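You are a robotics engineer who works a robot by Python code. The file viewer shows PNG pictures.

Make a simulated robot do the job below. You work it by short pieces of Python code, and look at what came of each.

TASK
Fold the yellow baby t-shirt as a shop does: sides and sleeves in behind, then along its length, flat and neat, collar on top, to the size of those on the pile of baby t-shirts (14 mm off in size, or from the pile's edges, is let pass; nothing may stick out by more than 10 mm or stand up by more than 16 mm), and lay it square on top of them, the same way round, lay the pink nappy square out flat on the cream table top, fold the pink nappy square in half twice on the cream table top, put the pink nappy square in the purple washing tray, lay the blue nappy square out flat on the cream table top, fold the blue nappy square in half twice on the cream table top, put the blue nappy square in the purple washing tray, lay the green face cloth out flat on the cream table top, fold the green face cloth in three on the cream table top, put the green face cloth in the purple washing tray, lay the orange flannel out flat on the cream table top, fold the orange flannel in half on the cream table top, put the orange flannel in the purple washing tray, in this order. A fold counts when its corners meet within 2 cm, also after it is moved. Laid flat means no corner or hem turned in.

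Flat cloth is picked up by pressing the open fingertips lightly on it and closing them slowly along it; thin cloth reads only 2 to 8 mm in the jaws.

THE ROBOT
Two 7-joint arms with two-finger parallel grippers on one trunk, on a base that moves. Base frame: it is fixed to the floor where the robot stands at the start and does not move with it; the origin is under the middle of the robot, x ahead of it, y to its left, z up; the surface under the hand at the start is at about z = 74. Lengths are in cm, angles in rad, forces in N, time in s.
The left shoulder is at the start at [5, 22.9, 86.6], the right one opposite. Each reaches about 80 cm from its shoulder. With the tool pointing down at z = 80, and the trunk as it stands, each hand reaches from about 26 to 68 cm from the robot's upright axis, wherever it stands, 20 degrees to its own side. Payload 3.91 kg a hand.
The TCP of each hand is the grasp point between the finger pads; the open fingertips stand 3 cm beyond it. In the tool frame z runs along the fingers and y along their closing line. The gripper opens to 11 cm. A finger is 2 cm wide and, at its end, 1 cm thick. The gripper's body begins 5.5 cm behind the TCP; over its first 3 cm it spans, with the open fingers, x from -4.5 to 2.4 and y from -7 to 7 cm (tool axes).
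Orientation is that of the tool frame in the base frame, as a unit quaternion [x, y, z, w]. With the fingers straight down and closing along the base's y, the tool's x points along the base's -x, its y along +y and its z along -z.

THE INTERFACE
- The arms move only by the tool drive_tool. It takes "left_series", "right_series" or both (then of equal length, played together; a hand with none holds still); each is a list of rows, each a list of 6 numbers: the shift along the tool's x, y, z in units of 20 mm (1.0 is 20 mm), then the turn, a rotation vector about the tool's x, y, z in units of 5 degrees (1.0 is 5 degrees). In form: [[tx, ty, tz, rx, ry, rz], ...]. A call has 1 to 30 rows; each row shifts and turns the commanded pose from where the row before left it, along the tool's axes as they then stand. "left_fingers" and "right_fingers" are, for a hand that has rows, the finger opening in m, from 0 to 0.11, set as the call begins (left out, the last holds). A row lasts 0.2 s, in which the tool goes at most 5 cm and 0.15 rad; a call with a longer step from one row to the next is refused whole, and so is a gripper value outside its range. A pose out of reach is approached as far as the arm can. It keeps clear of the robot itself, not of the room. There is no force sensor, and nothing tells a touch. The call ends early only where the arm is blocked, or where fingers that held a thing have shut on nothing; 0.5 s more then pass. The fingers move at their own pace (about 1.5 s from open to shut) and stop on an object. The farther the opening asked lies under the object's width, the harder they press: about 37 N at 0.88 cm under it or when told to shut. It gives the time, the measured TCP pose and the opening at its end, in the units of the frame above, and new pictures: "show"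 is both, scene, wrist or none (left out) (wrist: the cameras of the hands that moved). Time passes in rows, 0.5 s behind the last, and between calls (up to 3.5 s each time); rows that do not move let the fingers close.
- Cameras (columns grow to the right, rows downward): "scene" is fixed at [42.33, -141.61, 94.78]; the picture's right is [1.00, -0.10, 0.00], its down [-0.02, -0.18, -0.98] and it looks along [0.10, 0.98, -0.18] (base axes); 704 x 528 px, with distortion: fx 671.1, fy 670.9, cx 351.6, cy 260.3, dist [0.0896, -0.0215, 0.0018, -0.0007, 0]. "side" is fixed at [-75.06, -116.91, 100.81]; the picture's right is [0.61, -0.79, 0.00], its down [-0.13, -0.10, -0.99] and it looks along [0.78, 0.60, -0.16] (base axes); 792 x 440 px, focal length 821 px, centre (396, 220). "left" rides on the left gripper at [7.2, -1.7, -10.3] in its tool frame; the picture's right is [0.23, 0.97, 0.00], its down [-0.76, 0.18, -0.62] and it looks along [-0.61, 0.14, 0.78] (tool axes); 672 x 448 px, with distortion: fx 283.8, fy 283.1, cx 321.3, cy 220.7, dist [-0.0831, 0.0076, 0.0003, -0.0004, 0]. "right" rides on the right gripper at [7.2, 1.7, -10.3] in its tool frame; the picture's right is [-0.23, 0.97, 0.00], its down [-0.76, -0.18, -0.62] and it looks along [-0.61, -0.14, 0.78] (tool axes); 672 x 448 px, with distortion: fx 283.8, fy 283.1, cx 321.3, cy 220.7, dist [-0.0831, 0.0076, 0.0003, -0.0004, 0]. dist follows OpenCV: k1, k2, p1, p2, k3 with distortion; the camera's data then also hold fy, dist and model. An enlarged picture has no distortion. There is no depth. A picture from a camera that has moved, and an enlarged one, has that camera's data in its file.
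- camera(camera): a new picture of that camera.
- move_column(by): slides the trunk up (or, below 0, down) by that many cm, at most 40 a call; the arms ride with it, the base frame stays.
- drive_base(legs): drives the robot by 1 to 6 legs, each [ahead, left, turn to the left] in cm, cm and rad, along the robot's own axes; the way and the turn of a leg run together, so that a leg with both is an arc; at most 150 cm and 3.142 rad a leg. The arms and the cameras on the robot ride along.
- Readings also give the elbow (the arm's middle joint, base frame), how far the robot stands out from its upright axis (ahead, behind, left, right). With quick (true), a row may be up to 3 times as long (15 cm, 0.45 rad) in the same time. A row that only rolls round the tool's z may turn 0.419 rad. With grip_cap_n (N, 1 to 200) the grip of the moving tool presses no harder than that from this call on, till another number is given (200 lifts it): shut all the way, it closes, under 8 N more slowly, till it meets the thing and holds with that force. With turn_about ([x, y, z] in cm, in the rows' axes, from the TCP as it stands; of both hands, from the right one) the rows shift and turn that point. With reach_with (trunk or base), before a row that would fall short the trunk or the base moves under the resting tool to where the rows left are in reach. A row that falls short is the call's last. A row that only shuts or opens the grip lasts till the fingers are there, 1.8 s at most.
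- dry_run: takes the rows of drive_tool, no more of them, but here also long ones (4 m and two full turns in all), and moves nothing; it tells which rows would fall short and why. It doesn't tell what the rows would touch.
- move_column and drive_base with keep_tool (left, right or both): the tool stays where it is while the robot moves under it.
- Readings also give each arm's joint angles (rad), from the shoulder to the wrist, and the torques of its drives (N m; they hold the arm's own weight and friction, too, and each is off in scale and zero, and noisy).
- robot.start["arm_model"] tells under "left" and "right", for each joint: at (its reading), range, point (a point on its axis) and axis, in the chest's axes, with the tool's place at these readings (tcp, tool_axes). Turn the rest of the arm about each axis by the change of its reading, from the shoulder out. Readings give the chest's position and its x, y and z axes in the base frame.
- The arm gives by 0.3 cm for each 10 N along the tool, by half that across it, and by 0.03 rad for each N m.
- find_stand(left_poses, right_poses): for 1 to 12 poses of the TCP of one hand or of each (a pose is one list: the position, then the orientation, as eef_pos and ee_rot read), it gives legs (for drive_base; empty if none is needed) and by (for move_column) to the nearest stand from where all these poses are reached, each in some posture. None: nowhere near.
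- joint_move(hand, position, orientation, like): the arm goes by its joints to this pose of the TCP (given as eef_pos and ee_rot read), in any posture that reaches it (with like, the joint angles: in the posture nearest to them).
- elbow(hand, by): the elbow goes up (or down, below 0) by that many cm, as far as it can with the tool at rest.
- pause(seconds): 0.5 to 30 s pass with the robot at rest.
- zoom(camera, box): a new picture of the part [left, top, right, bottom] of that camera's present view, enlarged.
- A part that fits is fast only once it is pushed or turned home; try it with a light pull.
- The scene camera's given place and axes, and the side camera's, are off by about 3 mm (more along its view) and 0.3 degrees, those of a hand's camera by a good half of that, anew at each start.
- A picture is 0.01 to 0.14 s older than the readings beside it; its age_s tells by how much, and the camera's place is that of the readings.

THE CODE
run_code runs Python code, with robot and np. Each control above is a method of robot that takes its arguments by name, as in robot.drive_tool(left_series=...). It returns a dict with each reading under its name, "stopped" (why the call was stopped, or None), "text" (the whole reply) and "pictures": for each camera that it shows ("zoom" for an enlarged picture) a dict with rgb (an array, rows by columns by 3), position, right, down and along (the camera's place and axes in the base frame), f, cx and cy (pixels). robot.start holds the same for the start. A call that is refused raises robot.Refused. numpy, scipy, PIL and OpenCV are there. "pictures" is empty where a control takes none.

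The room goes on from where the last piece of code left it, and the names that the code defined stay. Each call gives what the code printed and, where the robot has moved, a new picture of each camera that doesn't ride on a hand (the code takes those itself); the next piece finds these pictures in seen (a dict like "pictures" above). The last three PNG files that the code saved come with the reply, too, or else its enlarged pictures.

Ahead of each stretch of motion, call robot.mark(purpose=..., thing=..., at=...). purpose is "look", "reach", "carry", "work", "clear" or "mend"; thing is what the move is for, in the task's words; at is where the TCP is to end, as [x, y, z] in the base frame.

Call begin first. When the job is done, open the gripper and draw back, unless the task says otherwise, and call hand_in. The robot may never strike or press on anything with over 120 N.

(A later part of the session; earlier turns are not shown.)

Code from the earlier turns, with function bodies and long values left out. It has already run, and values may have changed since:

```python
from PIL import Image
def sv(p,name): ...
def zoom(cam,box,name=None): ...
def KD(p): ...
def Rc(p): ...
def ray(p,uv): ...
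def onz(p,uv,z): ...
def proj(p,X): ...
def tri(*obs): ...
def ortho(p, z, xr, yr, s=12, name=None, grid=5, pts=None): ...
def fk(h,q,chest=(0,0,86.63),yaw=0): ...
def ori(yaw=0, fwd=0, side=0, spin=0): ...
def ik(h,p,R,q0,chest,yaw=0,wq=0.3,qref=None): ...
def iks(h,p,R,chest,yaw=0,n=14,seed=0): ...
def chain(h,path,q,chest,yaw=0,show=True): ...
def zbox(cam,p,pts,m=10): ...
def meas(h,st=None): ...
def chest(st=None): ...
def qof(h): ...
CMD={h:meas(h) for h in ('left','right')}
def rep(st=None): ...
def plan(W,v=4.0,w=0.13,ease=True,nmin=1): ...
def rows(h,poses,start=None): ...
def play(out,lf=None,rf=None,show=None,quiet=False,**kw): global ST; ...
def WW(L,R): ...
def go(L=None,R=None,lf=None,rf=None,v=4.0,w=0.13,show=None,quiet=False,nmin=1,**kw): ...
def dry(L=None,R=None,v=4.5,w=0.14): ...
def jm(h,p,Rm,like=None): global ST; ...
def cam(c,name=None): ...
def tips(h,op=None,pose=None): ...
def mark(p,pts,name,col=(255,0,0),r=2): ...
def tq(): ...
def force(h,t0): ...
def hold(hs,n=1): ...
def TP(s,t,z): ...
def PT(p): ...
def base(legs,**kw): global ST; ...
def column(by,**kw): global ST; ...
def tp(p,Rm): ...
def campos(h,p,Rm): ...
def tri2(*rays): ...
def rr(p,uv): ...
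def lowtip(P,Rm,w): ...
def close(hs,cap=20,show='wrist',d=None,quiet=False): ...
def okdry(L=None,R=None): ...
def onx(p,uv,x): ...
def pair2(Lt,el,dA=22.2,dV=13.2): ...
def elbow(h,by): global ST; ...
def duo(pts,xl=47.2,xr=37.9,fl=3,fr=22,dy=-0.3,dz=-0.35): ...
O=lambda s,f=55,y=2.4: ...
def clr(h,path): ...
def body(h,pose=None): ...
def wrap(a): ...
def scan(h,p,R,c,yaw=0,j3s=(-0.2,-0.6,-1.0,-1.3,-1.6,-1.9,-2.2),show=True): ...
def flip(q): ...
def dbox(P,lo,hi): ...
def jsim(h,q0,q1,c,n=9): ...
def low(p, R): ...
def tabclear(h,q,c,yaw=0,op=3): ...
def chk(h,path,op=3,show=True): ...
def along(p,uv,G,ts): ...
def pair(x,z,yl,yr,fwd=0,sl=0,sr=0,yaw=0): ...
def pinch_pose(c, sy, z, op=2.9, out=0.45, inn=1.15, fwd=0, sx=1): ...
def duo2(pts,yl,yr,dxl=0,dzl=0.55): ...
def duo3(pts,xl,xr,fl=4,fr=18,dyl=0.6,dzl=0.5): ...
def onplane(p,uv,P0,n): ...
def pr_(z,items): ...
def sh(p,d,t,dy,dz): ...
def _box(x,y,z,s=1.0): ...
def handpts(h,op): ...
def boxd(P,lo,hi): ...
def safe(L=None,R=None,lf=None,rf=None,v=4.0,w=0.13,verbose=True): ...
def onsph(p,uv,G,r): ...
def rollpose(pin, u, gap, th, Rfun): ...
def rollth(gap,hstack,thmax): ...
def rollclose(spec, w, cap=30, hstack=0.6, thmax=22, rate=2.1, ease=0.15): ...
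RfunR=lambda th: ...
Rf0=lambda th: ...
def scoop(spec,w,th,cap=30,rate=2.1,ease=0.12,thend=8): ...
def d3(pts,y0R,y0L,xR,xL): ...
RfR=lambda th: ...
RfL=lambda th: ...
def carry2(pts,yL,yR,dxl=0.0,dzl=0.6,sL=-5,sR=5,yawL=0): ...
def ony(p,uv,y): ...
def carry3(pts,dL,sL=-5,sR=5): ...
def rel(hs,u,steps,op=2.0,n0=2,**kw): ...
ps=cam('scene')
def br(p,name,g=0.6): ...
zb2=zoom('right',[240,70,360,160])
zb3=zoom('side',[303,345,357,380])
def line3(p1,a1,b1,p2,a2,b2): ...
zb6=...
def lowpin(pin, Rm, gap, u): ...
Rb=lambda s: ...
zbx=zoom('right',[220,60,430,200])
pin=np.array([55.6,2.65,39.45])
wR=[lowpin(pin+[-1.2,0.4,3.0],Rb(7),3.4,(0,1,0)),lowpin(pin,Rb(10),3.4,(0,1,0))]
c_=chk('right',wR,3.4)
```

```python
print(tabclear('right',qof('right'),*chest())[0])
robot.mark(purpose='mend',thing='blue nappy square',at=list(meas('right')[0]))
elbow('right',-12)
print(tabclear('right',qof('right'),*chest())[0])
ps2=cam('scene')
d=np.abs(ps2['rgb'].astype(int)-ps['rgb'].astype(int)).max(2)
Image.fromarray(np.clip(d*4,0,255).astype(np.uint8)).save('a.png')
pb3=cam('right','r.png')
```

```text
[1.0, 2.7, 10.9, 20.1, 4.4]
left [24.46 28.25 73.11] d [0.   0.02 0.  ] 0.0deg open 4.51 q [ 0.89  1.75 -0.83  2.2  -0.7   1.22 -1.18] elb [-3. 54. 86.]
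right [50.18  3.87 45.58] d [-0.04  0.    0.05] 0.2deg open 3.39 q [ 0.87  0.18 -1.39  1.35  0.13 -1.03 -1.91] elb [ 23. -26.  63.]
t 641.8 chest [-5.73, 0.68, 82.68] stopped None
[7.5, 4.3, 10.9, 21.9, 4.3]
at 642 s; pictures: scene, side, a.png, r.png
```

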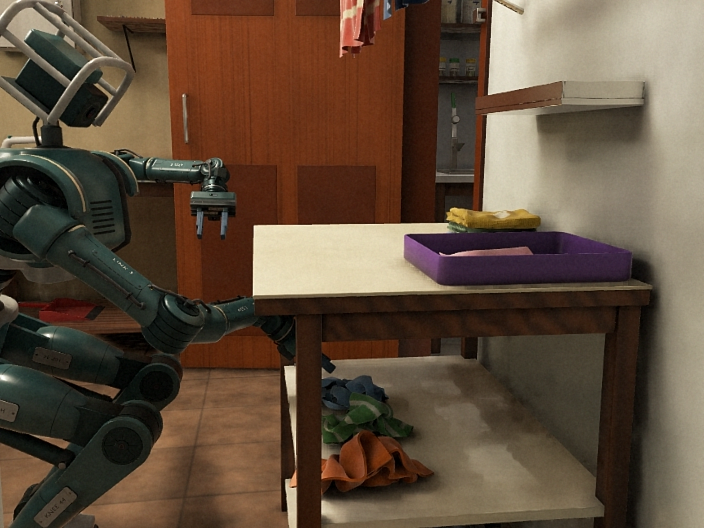

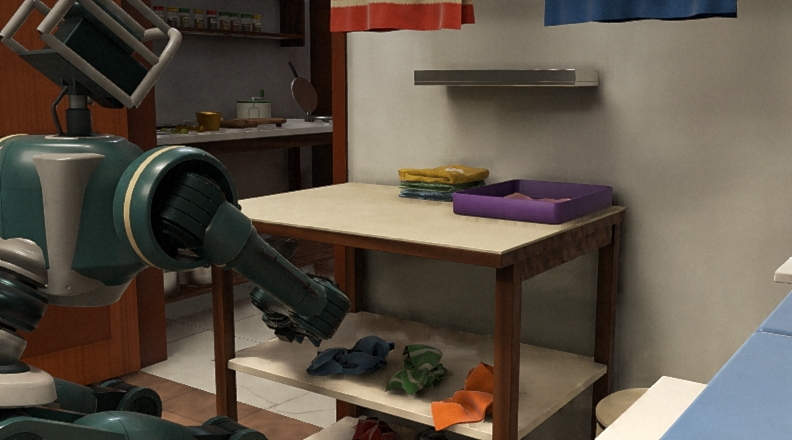

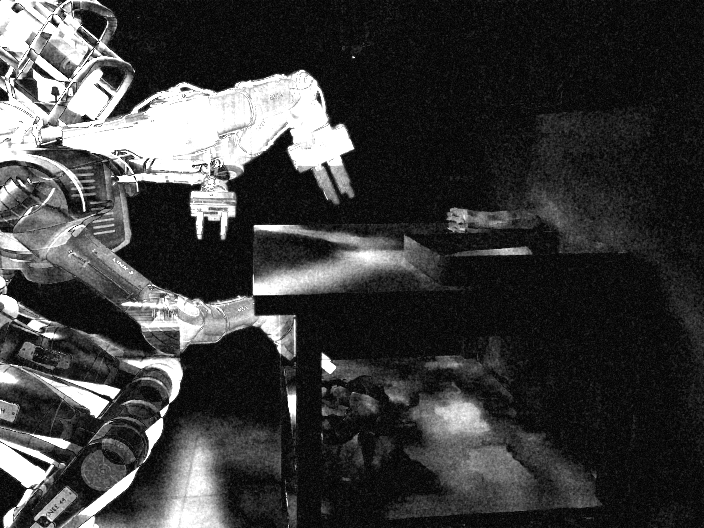

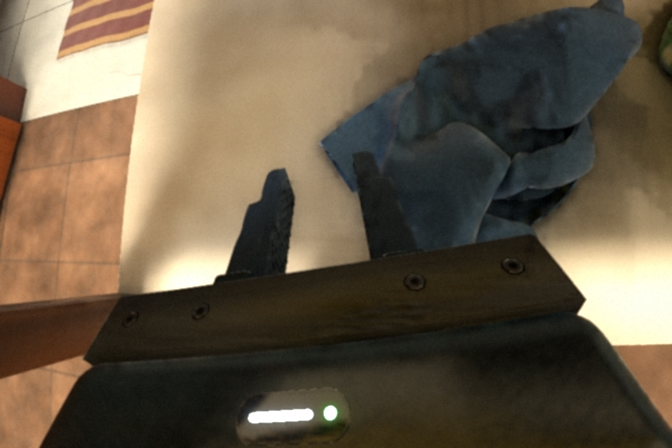

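```python
zbx=zoom('right',[220,60,430,200]); print(proj(pb3,[55.75,4.95,40.55]), onz(pb3,(321,142),40.6))
wR=[lowpin(pin+[-1.4,0.3,2.2],Rb(8),3.4,(0,1,0)),lowpin(pin,Rb(10),3.4,(0,1,0))]
c_=chk('right',wR,3.4)
if c_>3 and okdry(R=wR):
    robot.mark(purpose='reach',thing='blue nappy square',at=list(wR[-1][0]))
    go(R=wR,v=[1.5,1.0],w=0.1)
    print(tabclear('right',qof('right'),*chest())[0])
    pb3=cam('right','r.png'); zb8=zoom('right',[230,90,430,230]); br(zb8,'a.png')
    zb9=zoom('side',[290,325,370,380]); br(zb9,'d.png')
```

```text
[321.94799076 138.68433724] [55.497941    4.99395902 40.6       ]
[ 0.94  0.06 -1.5   1.15  0.14 -1.04 -1.95] elb [ 24. -22.  65.] wr [38.  4. 57.] [7.1, 4.7, 9.4, 23.6, 2.6]
[ 0.95 -0.   -1.54  0.99  0.14 -0.96 -1.95] elb [ 24. -20.  65.] wr [40.  4. 55.] [7.6, 5.7, 9.5, 25.1, 0.3]
left [24.46 28.24 73.1 ] d [ 0.    0.01 -0.01] 0.0deg open 4.51 q [ 0.89  1.75 -0.83  2.2  -0.7   1.22 -1.18] elb [-3. 54. 86.]
right [53.71  4.39 41.9 ] d [ 0.04 -0.05  0.01] 0.3deg open 3.39 q [ 0.91 -0.   -1.47  0.99  0.1  -0.97 -2.  ] elb [ 24. -20.  64.]
t 643.5 chest [-5.72, 0.68, 82.68] stopped None
[8.1, 6.0, 9.6, 25.5, 0.4]
at 643 s; pictures: scene, side, r.png, a.png, d.png
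```

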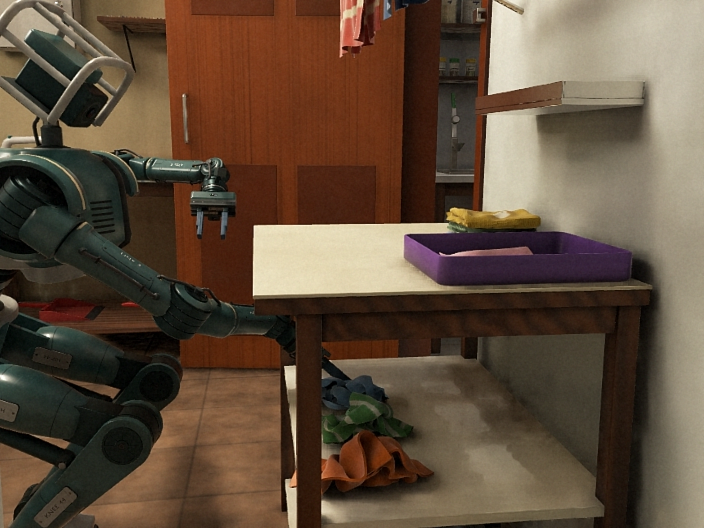

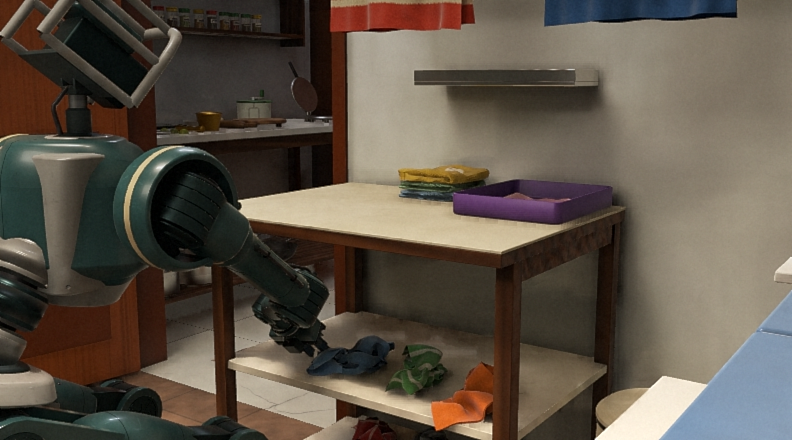

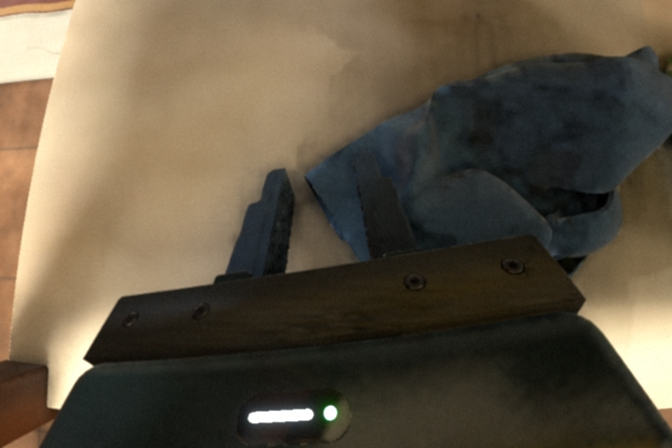

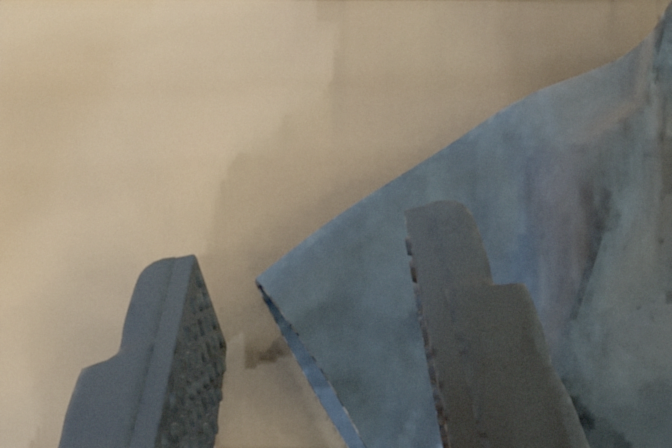

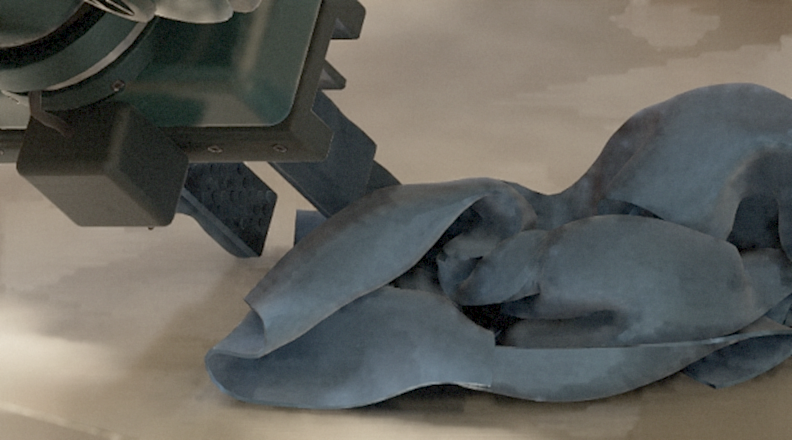

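```python
za=zoom('right',[285,150,397,262]); br(za,'a.png',0.5)
zb_=zoom('right',[295,165,345,215]); br(zb_,'b.png',0.5)
zc=zoom('side',[326,358,350,378]); br(zc,'d.png',0.55)
```

```text
at 643 s; pictures: a.png, b.png, d.png
```

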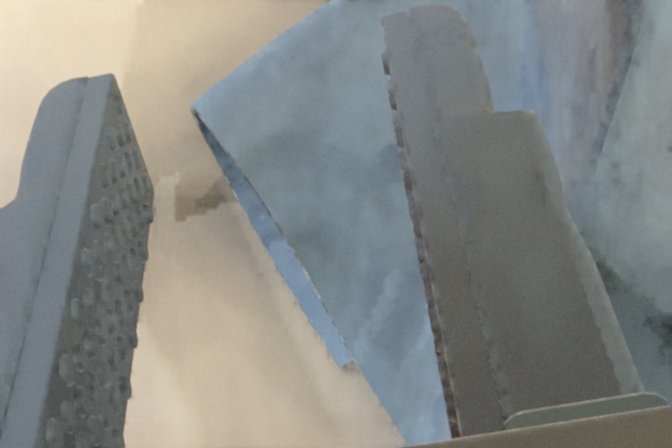

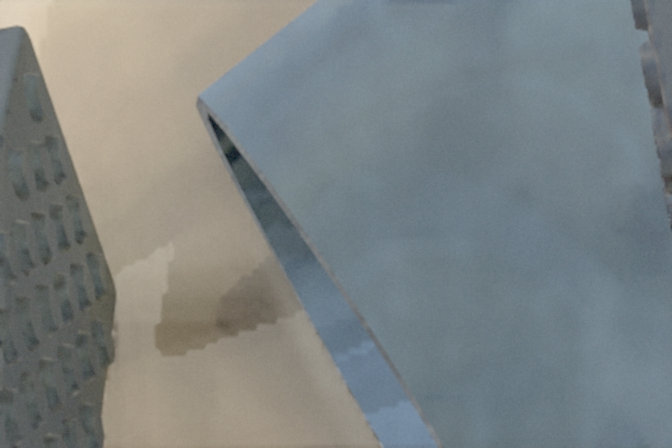

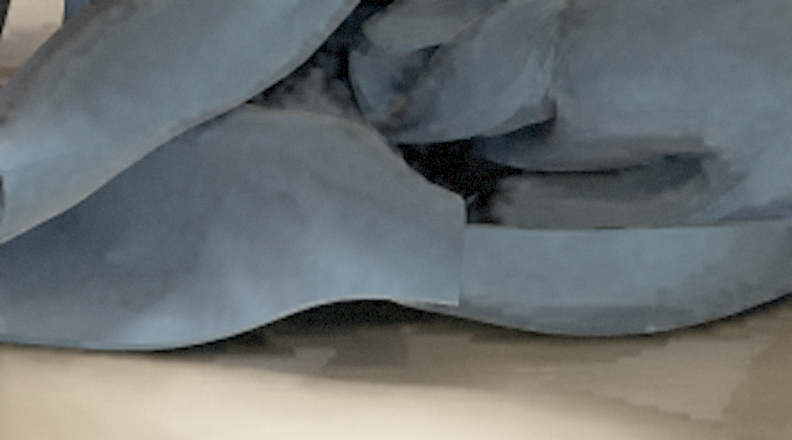

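```python
K=np.array([49.4,-8.1,40.4]); e1=np.array([-0.47,0.88,0]); e2=np.array([0.88,0.47,0])
Rk=ori(yaw=24,fwd=45,spin=180)
pin=K+2.2*e1+0.8*e2
wR=[low((53.3,3.6,42.5),ori(yaw=14,fwd=48,side=-7,spin=180)),low((50.5,0.5,45.8),ori(yaw=17,fwd=50,side=-3,spin=180)),low((48,-5,45.6),ori(yaw=22,fwd=49,spin=180)),lowpin(np.r_[pin[:2]-1.0*e2[:2],43.3],Rk,3.4,(0,-1,0))]
c_=chk('right',wR,3.4)
if c_>2.5 and okdry(R=wR):
    robot.mark(purpose='reach',thing='blue nappy square',at=list(low((49.5,-7.3,39),Rk)[0]))
    go(R=wR,v=[2,2.5,2.5,1.6],w=0.1)
    print(tabclear('right',qof('right'),*chest())[0])
    pb4=cam('right','r.png'); zb10=zoom('right',[230,90,430,230]); br(zb10,'a.png')
    zb11=zoom('side',[300,335,370,385]); br(zb11,'d.png')
```

```text
[ 0.95  0.14 -1.5   1.27  0.15 -1.04 -1.96] elb [ 25. -25.  65.] wr [38.  2. 58.] [6.8, 4.3, 10.7, 21.7, 3.8]
[ 0.97  0.35 -1.51  1.58  0.16 -1.05 -1.92] elb [ 24. -31.  66.] wr [35. -3. 61.] [5.7, 2.7, 14.4, 17.9, 7.3]
[ 0.98  0.59 -1.55  1.76  0.22 -0.9  -1.94] elb [ 22. -38.  68.] wr [ 33. -11.  61.] [6.2, 2.9, 20.8, 16.9, 7.2]
[ 1.04  0.63 -1.62  1.68  0.35 -0.77 -2.02] elb [ 22. -39.  69.] wr [ 35. -14.  60.] [5.9, 4.4, 23.6, 15.9, 4.9]
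left [24.46 28.24 73.1 ] d [ 0.    0.01 -0.01] 0.0deg open 4.51 q [ 0.89  1.75 -0.83  2.2  -0.7   1.22 -1.18] elb [-3. 54. 86.]
right [47.62 -8.26 46.15] d [0.03 0.13 0.02] 0.3deg open 3.39 q [ 0.92  0.62 -1.47  1.68  0.36 -0.8  -2.14] elb [ 20. -39.  67.]
t 646.5 chest [-5.72, 0.68, 82.68] stopped None
[6.6, 4.3, 23.5, 16.9, 5.0]
at 647 s; pictures: scene, side, r.png, a.png, d.png
```

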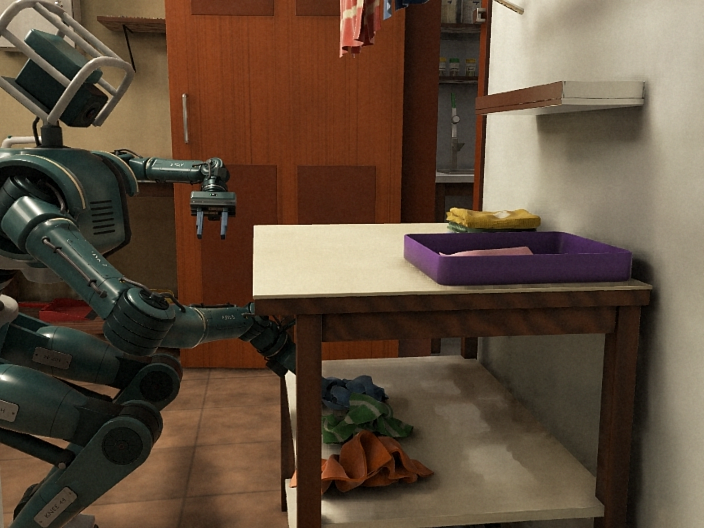

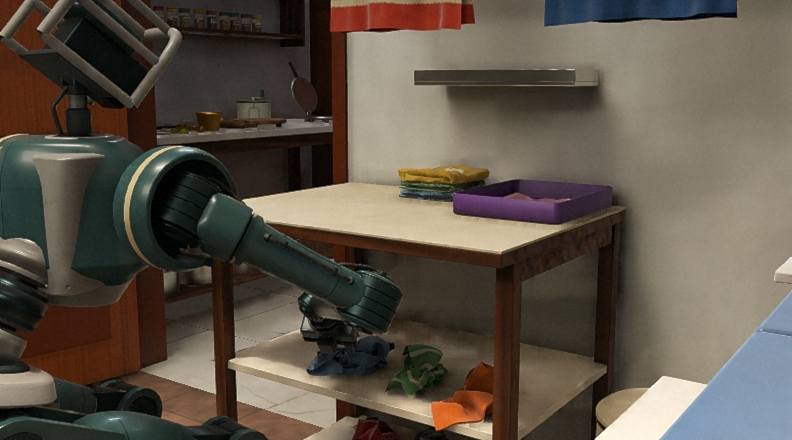

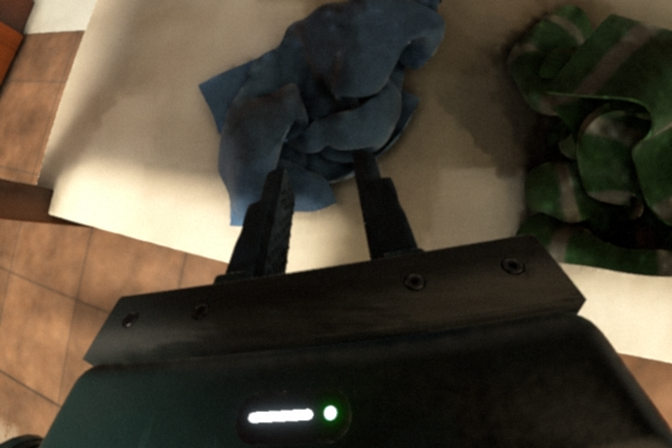

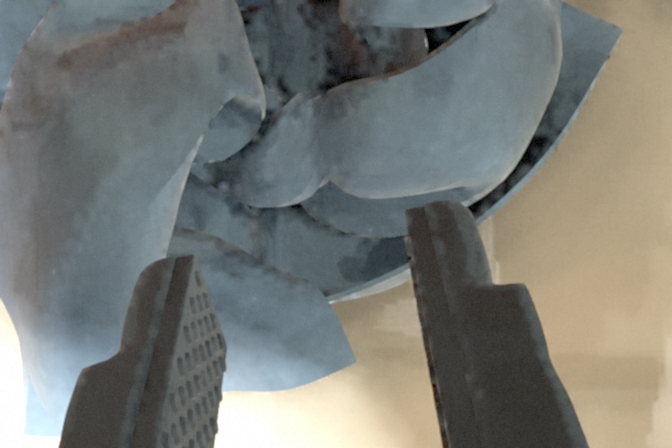

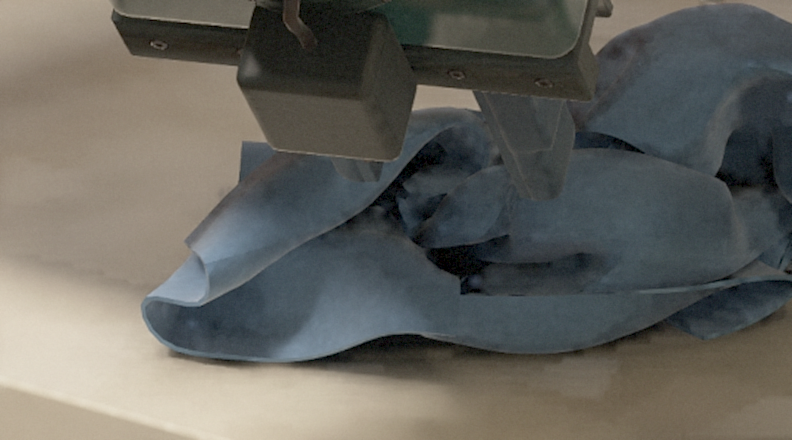

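```python
print('K',tri((zb10,(355,361)),(zb2,(474,270))),tri((zb10,(355,361)),(zb2,(474,270)),(zb3,(545,355))))
print('bend',tri((zb10,(322,292)),(zb2,(435,199))))
print('band meet',tri((zb10,(328,300)),(zb2,(440,208))))
print('up',tri((zb10,(205,234)),(zb2,(320,172))))
for uv in [(300,388),(260,392),(225,390)]:
    print(uv,[onz(zb10,uv,z).round(1) for z in (39,39.7,40.4)])
print(tips('right').round(1))
ortho(zb10,40.6,(43,57),(-14,0),s=45,name='b.png',grid=1);
```

```text
K (array([48.77, -8.17, 40.67]), [0.0, 0.0]) (array([48.63, -8.21, 41.05]), [0.1, 0.1, 0.07])
bend (array([49.87, -7.37, 41.49]), [0.07, 0.07])
band meet (array([49.77, -7.47, 41.34]), [0.05, 0.05])
up (array([50.43, -4.91, 41.84]), [0.18, 0.18])
(300, 388) [array([48.1, -6.8, 39. ]), array([48. , -7. , 39.7]), array([48. , -7.1, 40.4])]
(260, 392) [array([47.8, -6. , 39. ]), array([47.8, -6.1, 39.7]), array([47.7, -6.3, 40.4])]
(225, 390) [array([47.7, -5.1, 39. ]), array([47.6, -5.3, 39.7]), array([47.6, -5.5, 40.4])]
[[ 48.2  -6.1  43.3]
 [ 47.9  -5.4  43.3]
 [ 49.5  -5.6  44.8]
 [ 49.2  -4.8  44.8]
 [ 49.6  -9.2  43.3]
 [ 49.9 -10.   43.3]
 [ 50.9  -8.7  44.7]
 [ 51.2  -9.4  44.7]]
at 647 s; pictures: b.png
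```

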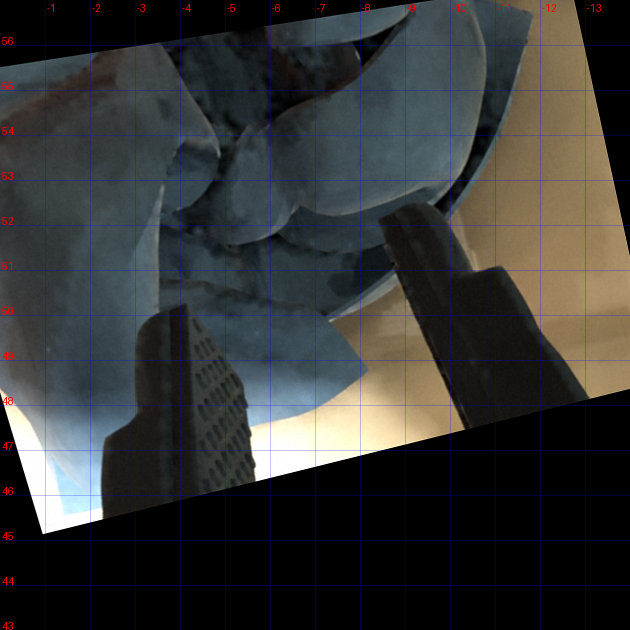

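```python
Rk=ori(yaw=12,fwd=44,spin=180); u=(0,-1,0)
wR=[lowpin((48.85,-5.85,41.6),Rk,3.4,u),lowpin((48.6,-5.85,39.6),Rk,3.4,u),lowpin((48.2,-5.9,38.85),Rk,3.4,u),lowpin((47.2,-6.1,38.75),Rk,3.4,u)]
c_=chk('right',wR,3.4)
if c_>2.5 and okdry(R=wR):
    go(R=wR,v=[1.0,1.0,0.6,0.6],w=0.08)
    pb5=cam('right','r.png'); zb12=zoom('right',[230,110,430,250]); br(zb12,'a.png')
    zb13=zoom('side',[300,335,370,385]); br(zb13,'d.png')
```

```text
[ 0.89  0.53 -1.46  1.62  0.24 -0.98 -1.92] elb [ 21. -36.  65.] wr [ 35. -11.  58.] [7.9, 5.6, 22.2, 17.9, 3.2]
[ 0.87  0.51 -1.49  1.58  0.2  -0.94 -1.89] elb [ 21. -36.  65.] wr [ 35. -11.  56.] [9.5, 7.4, 22.2, 18.2, 1.2]
[ 0.86  0.51 -1.51  1.57  0.18 -0.93 -1.87] elb [ 21. -36.  65.] wr [ 34. -11.  55.] [10.1, 8.2, 22.2, 18.4, 0.4]
[ 0.85  0.53 -1.51  1.61  0.16 -0.94 -1.85] elb [ 20. -36.  64.] wr [ 33. -11.  55.] [10.6, 8.9, 22.4, 18.6, 0.3]
left [24.46 28.24 73.1 ] d [ 0.    0.01 -0.01] 0.0deg open 4.51 q [ 0.89  1.75 -0.83  2.2  -0.7   1.22 -1.18] elb [-3. 54. 86.]
right [46.21 -7.93 41.6 ] d [-0.01  0.12 -0.  ] 0.3deg open 3.39 q [ 0.79  0.52 -1.44  1.61  0.14 -0.96 -1.9 ] elb [ 19. -36.  63.]
t 648.8 chest [-5.73, 0.68, 82.68] stopped None
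at 649 s; pictures: scene, side, r.png, a.png, d.png
```

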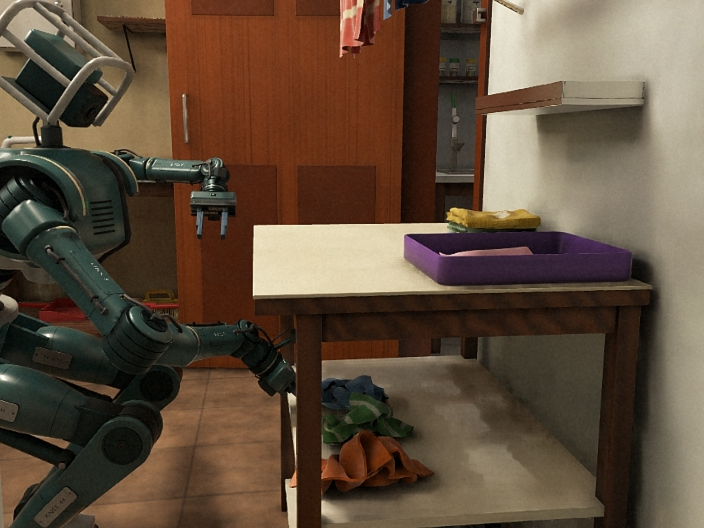

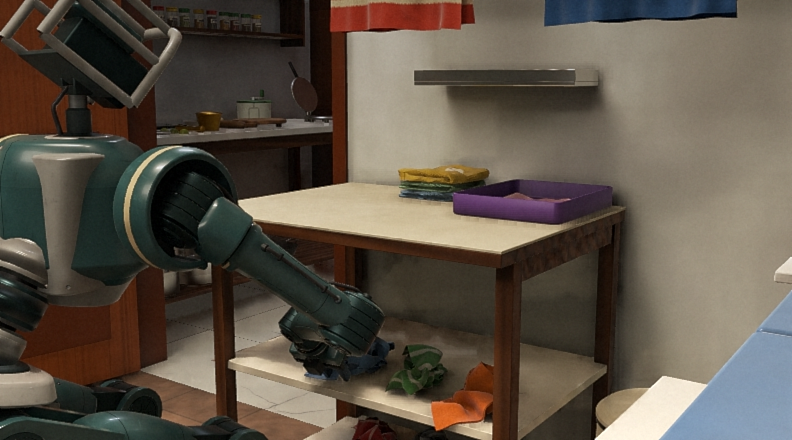

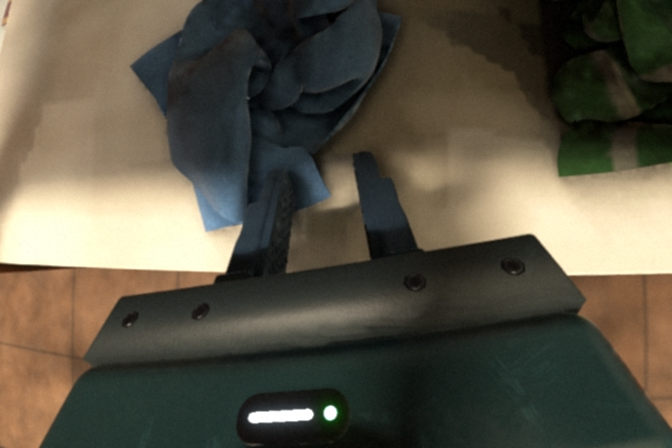

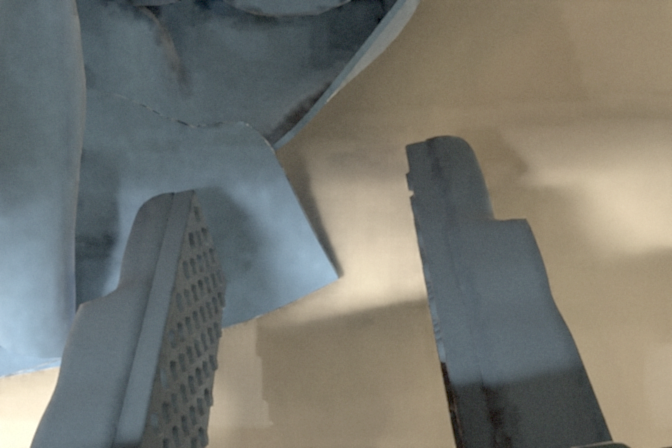

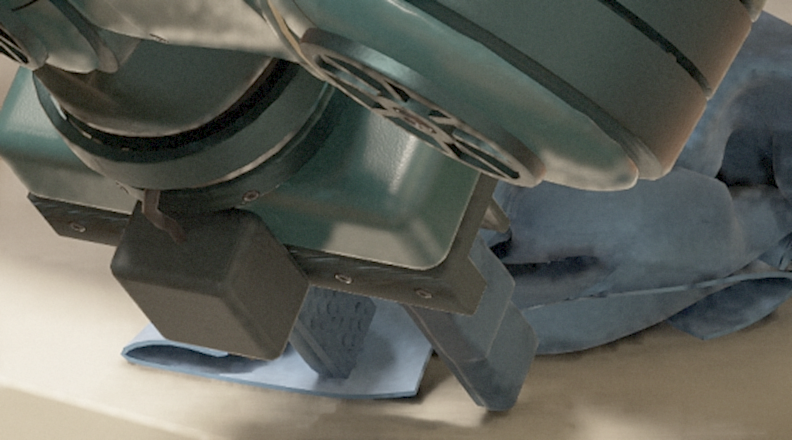

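```python
p0,R0=CMD['right']; a=-R0[:,1]*np.sign(R0[:,1]@np.array([0,-1,0]))
seq=[(p0+[0,0,-0.15],R0),(p0+[0,0,-0.28]+a*0.1,R0)]+[(p0+[0,0,-0.3]+a*t,R0) for t in (0.3,0.5,0.7,0.9,1.1,1.2)]
play({'right':seq},rf=0,grip_cap_n=25)
zb14=zoom('right',[250,110,400,230]); br(zb14,'a.png')
zb15=zoom('side',[300,345,370,390]); br(zb15,'d.png')
```

```text
left [24.44 28.24 73.11] d [-0.02  0.01  0.  ] 0.2deg open 4.51 q [ 0.89  1.75 -0.83  2.2  -0.7   1.22 -1.18] elb [-3. 54. 86.]
right [46.03 -6.79 41.59] d [0.06 0.08 0.29] 0.6deg open 0.2 q [ 0.79  0.49 -1.44  1.6   0.12 -0.97 -1.89] elb [ 19. -35.  63.]
t 651.0 chest [-5.75, 0.68, 82.68] stopped None
at 651 s; pictures: scene, side, a.png, d.png
```

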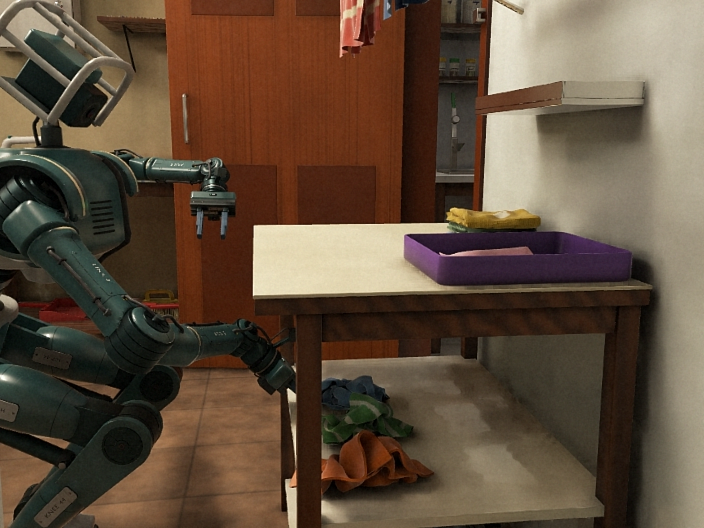

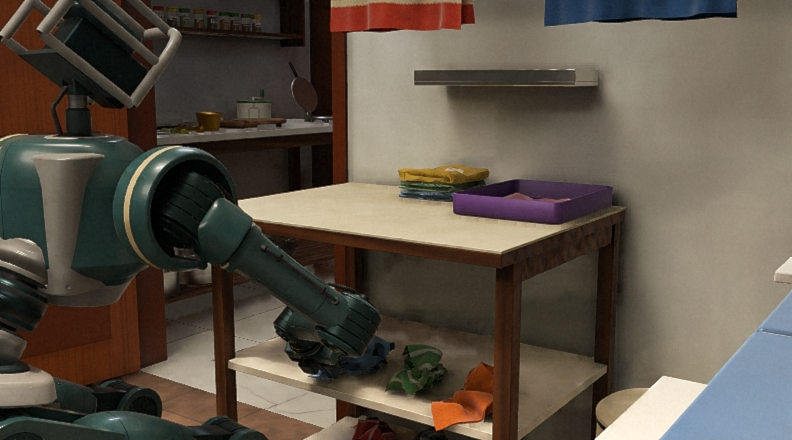

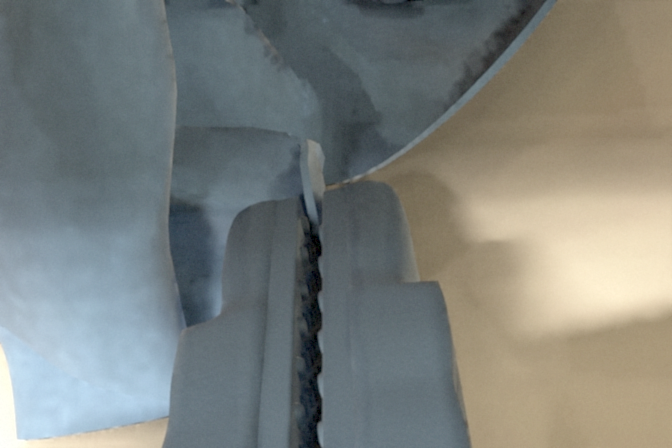

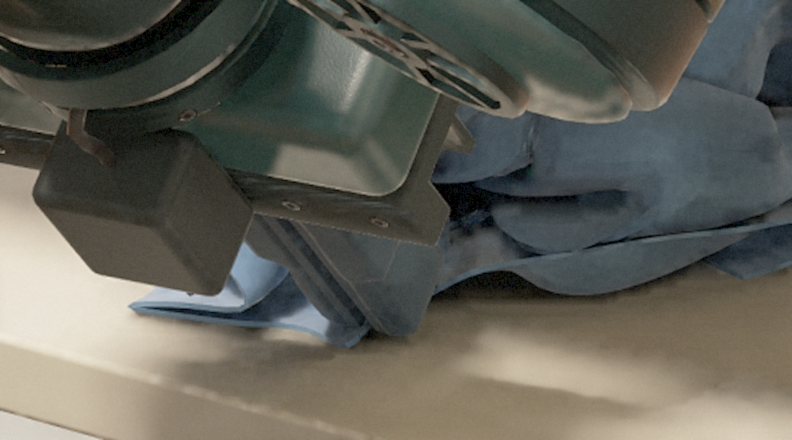

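```python
wR=[tp((47.3,-6.3,42.5),ori(yaw=12,fwd=46,spin=178)),tp((39,-6,47.5),ori(yaw=11,fwd=48,spin=172)),tp((30.5,-6,56),ori(yaw=9,fwd=36,spin=156)),tp((28.5,-6.5,68),ori(yaw=4,fwd=21,side=-2,spin=124)),tp((28.5,-7,80),ori(fwd=8,side=-8,spin=90))]
c_=chk('right',wR,0.3); s_=safe(R=wR); print(c_,s_)
if c_>3 and s_[0]>3 and okdry(R=wR):
    robot.mark(purpose='carry',thing='blue nappy square',at=[28.1,-6.6,91])
    go(R=wR,v=[2,3,3.2,3.2,3],w=0.13)
    column(8)
    ps=cam('scene'); pd2=cam('side')
    zs=zoom('scene',[130,130,330,420],'s.png'); zd=zoom('side',[160,140,380,420],'d.png'); pl=cam('left','l.png')
```

```text
[ 0.81  0.53 -1.43  1.72  0.12 -1.04 -1.85] elb [ 19. -36.  64.] wr [ 32. -10.  58.] [9.6, 6.5, 21.2, 19.3, 3.4]
[ 0.71  0.62 -1.41  2.1  -0.01 -1.33 -1.69] elb [ 17. -39.  63.] wr [23. -9. 62.] [7.1, 5.9, 22.0, 21.5, 9.1]
[ 1.34  0.55 -1.76  2.43  0.58 -1.63 -0.98] elb [ 26. -37.  76.] wr [18. -8. 74.] [5.4, 9.9, 24.5, 14.1, 21.1]
[ 1.96  0.51 -1.68  2.35  1.52 -1.49 -0.4 ] elb [ 25. -36.  93.] wr [21. -6. 89.] [6.5, 10.9, 24.5, 24.7, 32.6]
[ 2.36  0.43 -1.75  1.97  2.14 -1.6  -0.14] elb [ 20. -33. 103.] wr [ 25.  -4. 102.] [8.9, 14.3, 29.1, 35.9, 43.5]
hand-hand [33.1 32.2 30.8 29.7 28.7 27.4 25.9 24.8 24.3 24.2 24.3 24.8 25.6 26.6
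 27.9 28.6 29.5 29.7] {}
5.4 (np.float64(24.17811520234288), np.float64(24.747110262652146))
left [24.47 28.24 73.11] d [0.01 0.01 0.  ] 0.1deg open 4.51 q [ 0.89  1.75 -0.83  2.2  -0.7   1.22 -1.18] elb [-3. 54. 86.]
right [27.98 -6.49 82.94] d [-0.1  0.1 -0. ] 0.4deg open 0.2 q [ 1.93  0.41 -1.29  1.97  1.92 -1.96  0.04] elb [ 26. -33.  94.]
t 655.8 chest [-5.72, 0.68, 82.75] stopped None
left [24.47 28.23 81.04] d [0. 0. 0.] 0.0deg open 4.51 q [ 0.87  1.75 -0.8   2.2  -0.69  1.22 -1.19] elb [-3. 54. 94.]
right [28.02 -6.49 90.89] d [0. 0. 0.] 0.0deg open 0.2 q [ 1.94  0.41 -1.3   1.97  1.92 -1.96  0.04] elb [ 26. -33. 102.]
t 657.5 chest [-5.7, 0.68, 90.62] stopped None
at 659 s; pictures: scene, side, s.png, d.png, l.png
```

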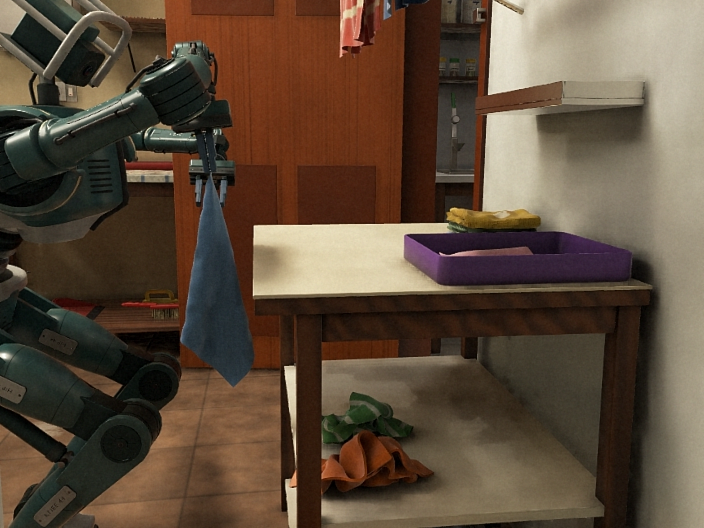

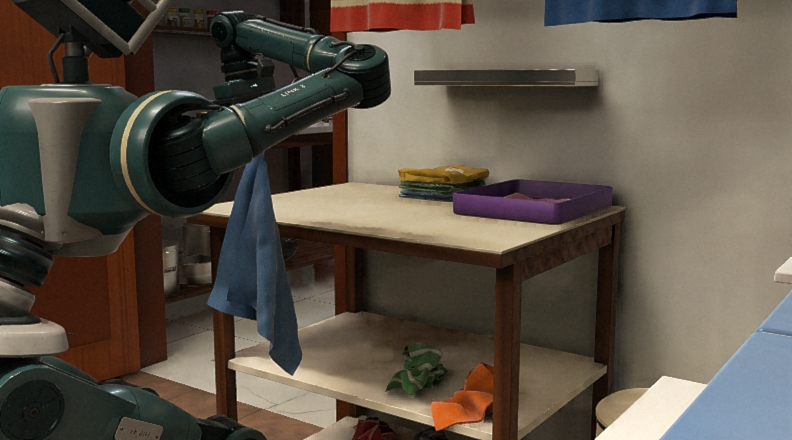

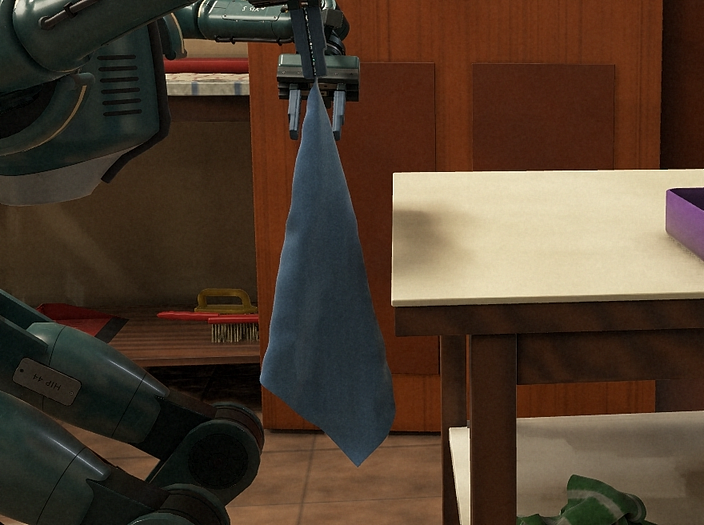

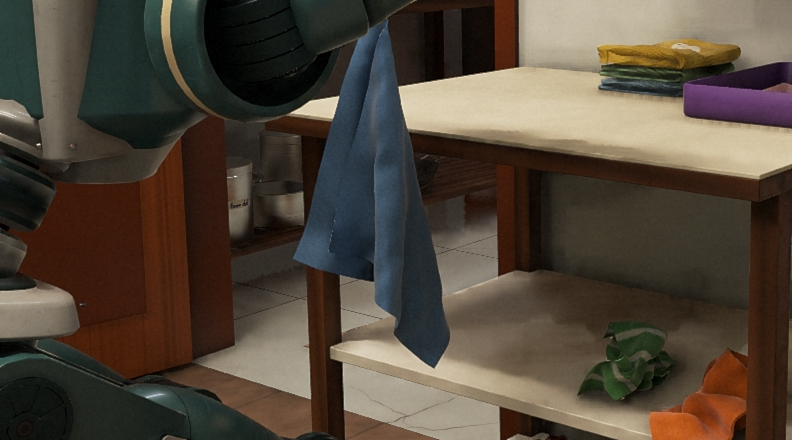

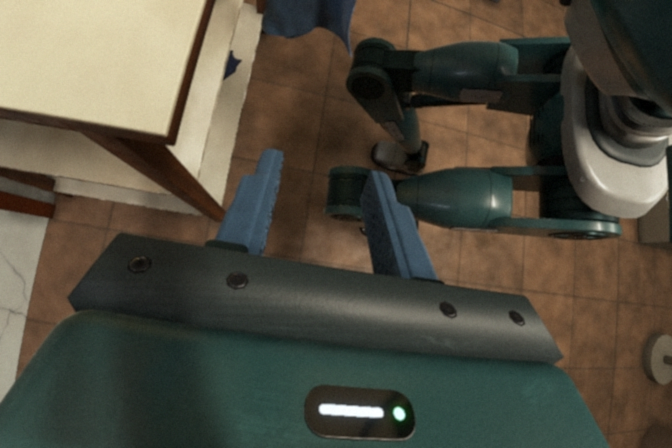

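```python
wL=[tp((26,12,62),ori(side=-72,spin=90))]
c_=chk('left',wL,4.5); s_=safe(L=wL)
if c_>2 and s_[0]>3 and okdry(L=wL):
    robot.mark(purpose='reach',thing='blue nappy square',at=[27,2,61])
    go(L=wL,v=2.8,w=0.1)
    ST=robot.pause(seconds=1.0)
    pl=cam('left','l.png'); zs=zoom('scene',[150,220,290,400],'s.png'); zd=zoom('side',[190,240,330,390],'d.png')
```

```text
[ 0.38  1.2  -0.98  2.02 -0.71  0.74 -1.7 ] elb [ 5. 52. 79.] wr [26. 33. 69.] [4.2, 7.9, 7.5, 57.2, 25.6]
hand-hand [29.1 28.4 28.  28.1 28.6 29.5 29.6] {}
left [26.02 14.89 62.86] d [ 0.02  0.04 -0.07] 0.2deg open 4.51 q [ 0.51  1.23 -1.14  2.02 -0.62  0.7  -1.78] elb [ 6. 52. 80.]
right [28.05 -6.48 90.98] d [0.03 0.01 0.09] 0.2deg open 0.2 q [ 1.94  0.41 -1.3   1.97  1.92 -1.96  0.04] elb [ 26. -33. 102.]
t 663.5 chest [-5.73, 0.69, 90.75] stopped None
at 664 s; pictures: scene, side, l.png, s.png, d.png
```

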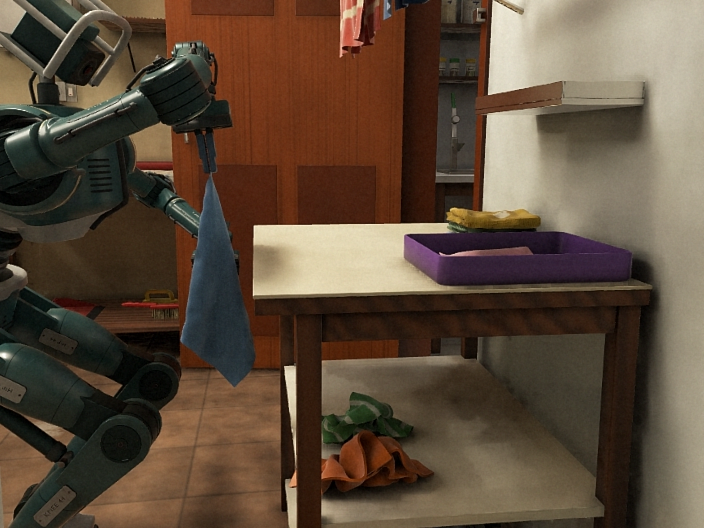

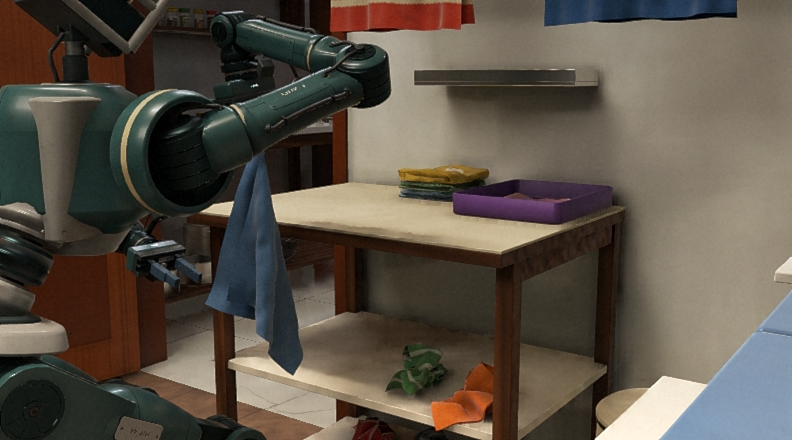

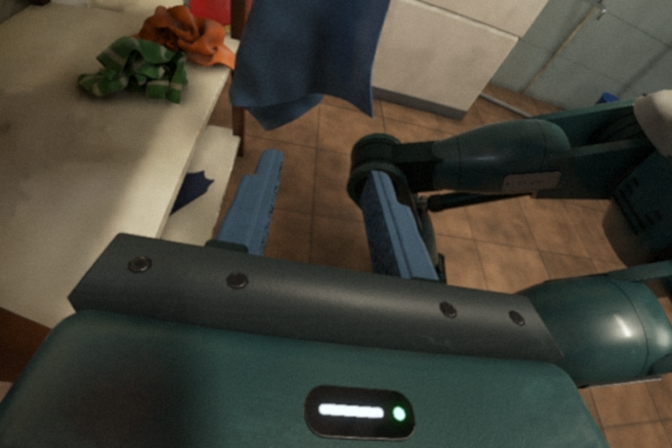

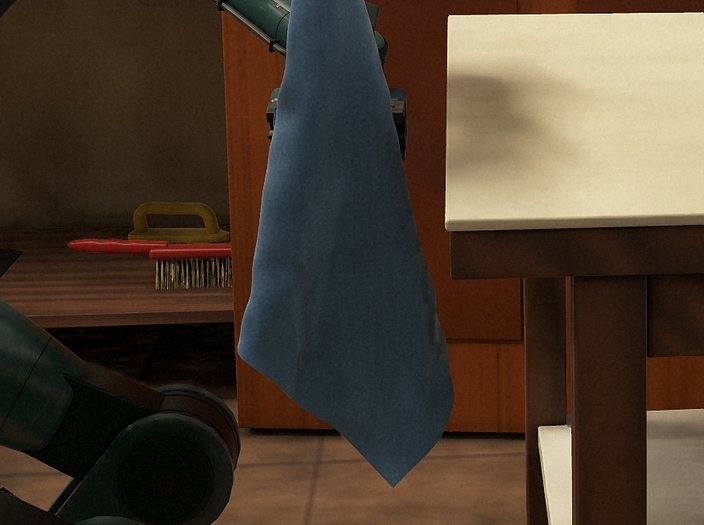

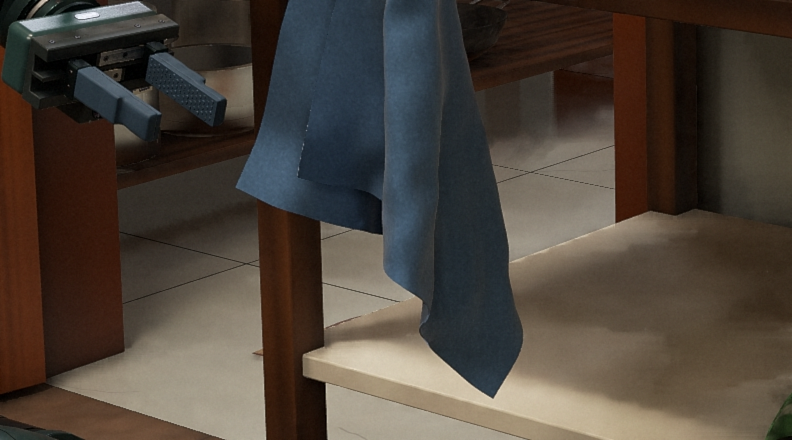

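```python
zl=zoom('left',[210,0,420,140]); br(zl,'a.png')
G=CMD['right'][0]+3*CMD['right'][1][:,2]; print(G)
for uv in [(236,187),(298,177)]:
    X=tri((pl,(372,117)),(zd,uv)); print(uv,X,np.linalg.norm(X[0]-G).round(1), onsph(zd,uv,G,29)[0])
X=tri((zs,(394,487)),(zd,(495,398)),(pl,(266,131))); print('low',X,np.linalg.norm(X[0]-G))
print('s',tri((zs,(238,352)),(zd,(385,272))))
```

```text
[28.43111228 -6.91443023 87.948768  ]
(236, 187) (array([22.23,  2.74, 59.92]), [0.14, 0.14]) 30.3 [array([ 11.9, -10.2,  64.4]), array([19.8, -0.4, 61. ])]
(298, 177) (array([23.23,  0.45, 59.8 ]), [1.99, 1.99]) 29.6 [array([ 11.8, -15.6,  65.9]), array([26. ,  0.9, 60.1])]
low (array([ 32.  , -10.07,  45.48]), [0.44, 0.47, 0.36]) 42.73512414393977
s (array([ 21.73, -11.79,  56.59]), [0.58, 0.58])
at 664 s; pictures: a.png
```

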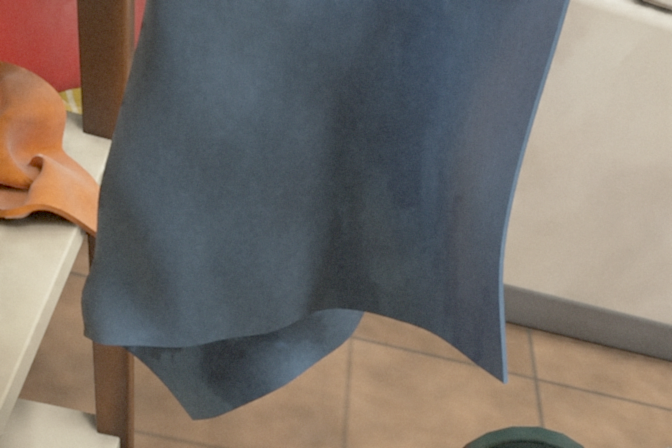

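```python
print('bottom hem',line3(zl,(507,382),(420,330),zd,(236,187),(320,220)))
pr=cam('right','r.png'); zr=zoom('right',[190,40,460,220]); br(zr,'a.png')
zd1=zoom('side',[205,140,305,330]); br(zd1,'d.png')
```

```text
bottom hem [ 0.45 -0.83 -0.33]
at 664 s; pictures: r.png, a.png, d.png
```

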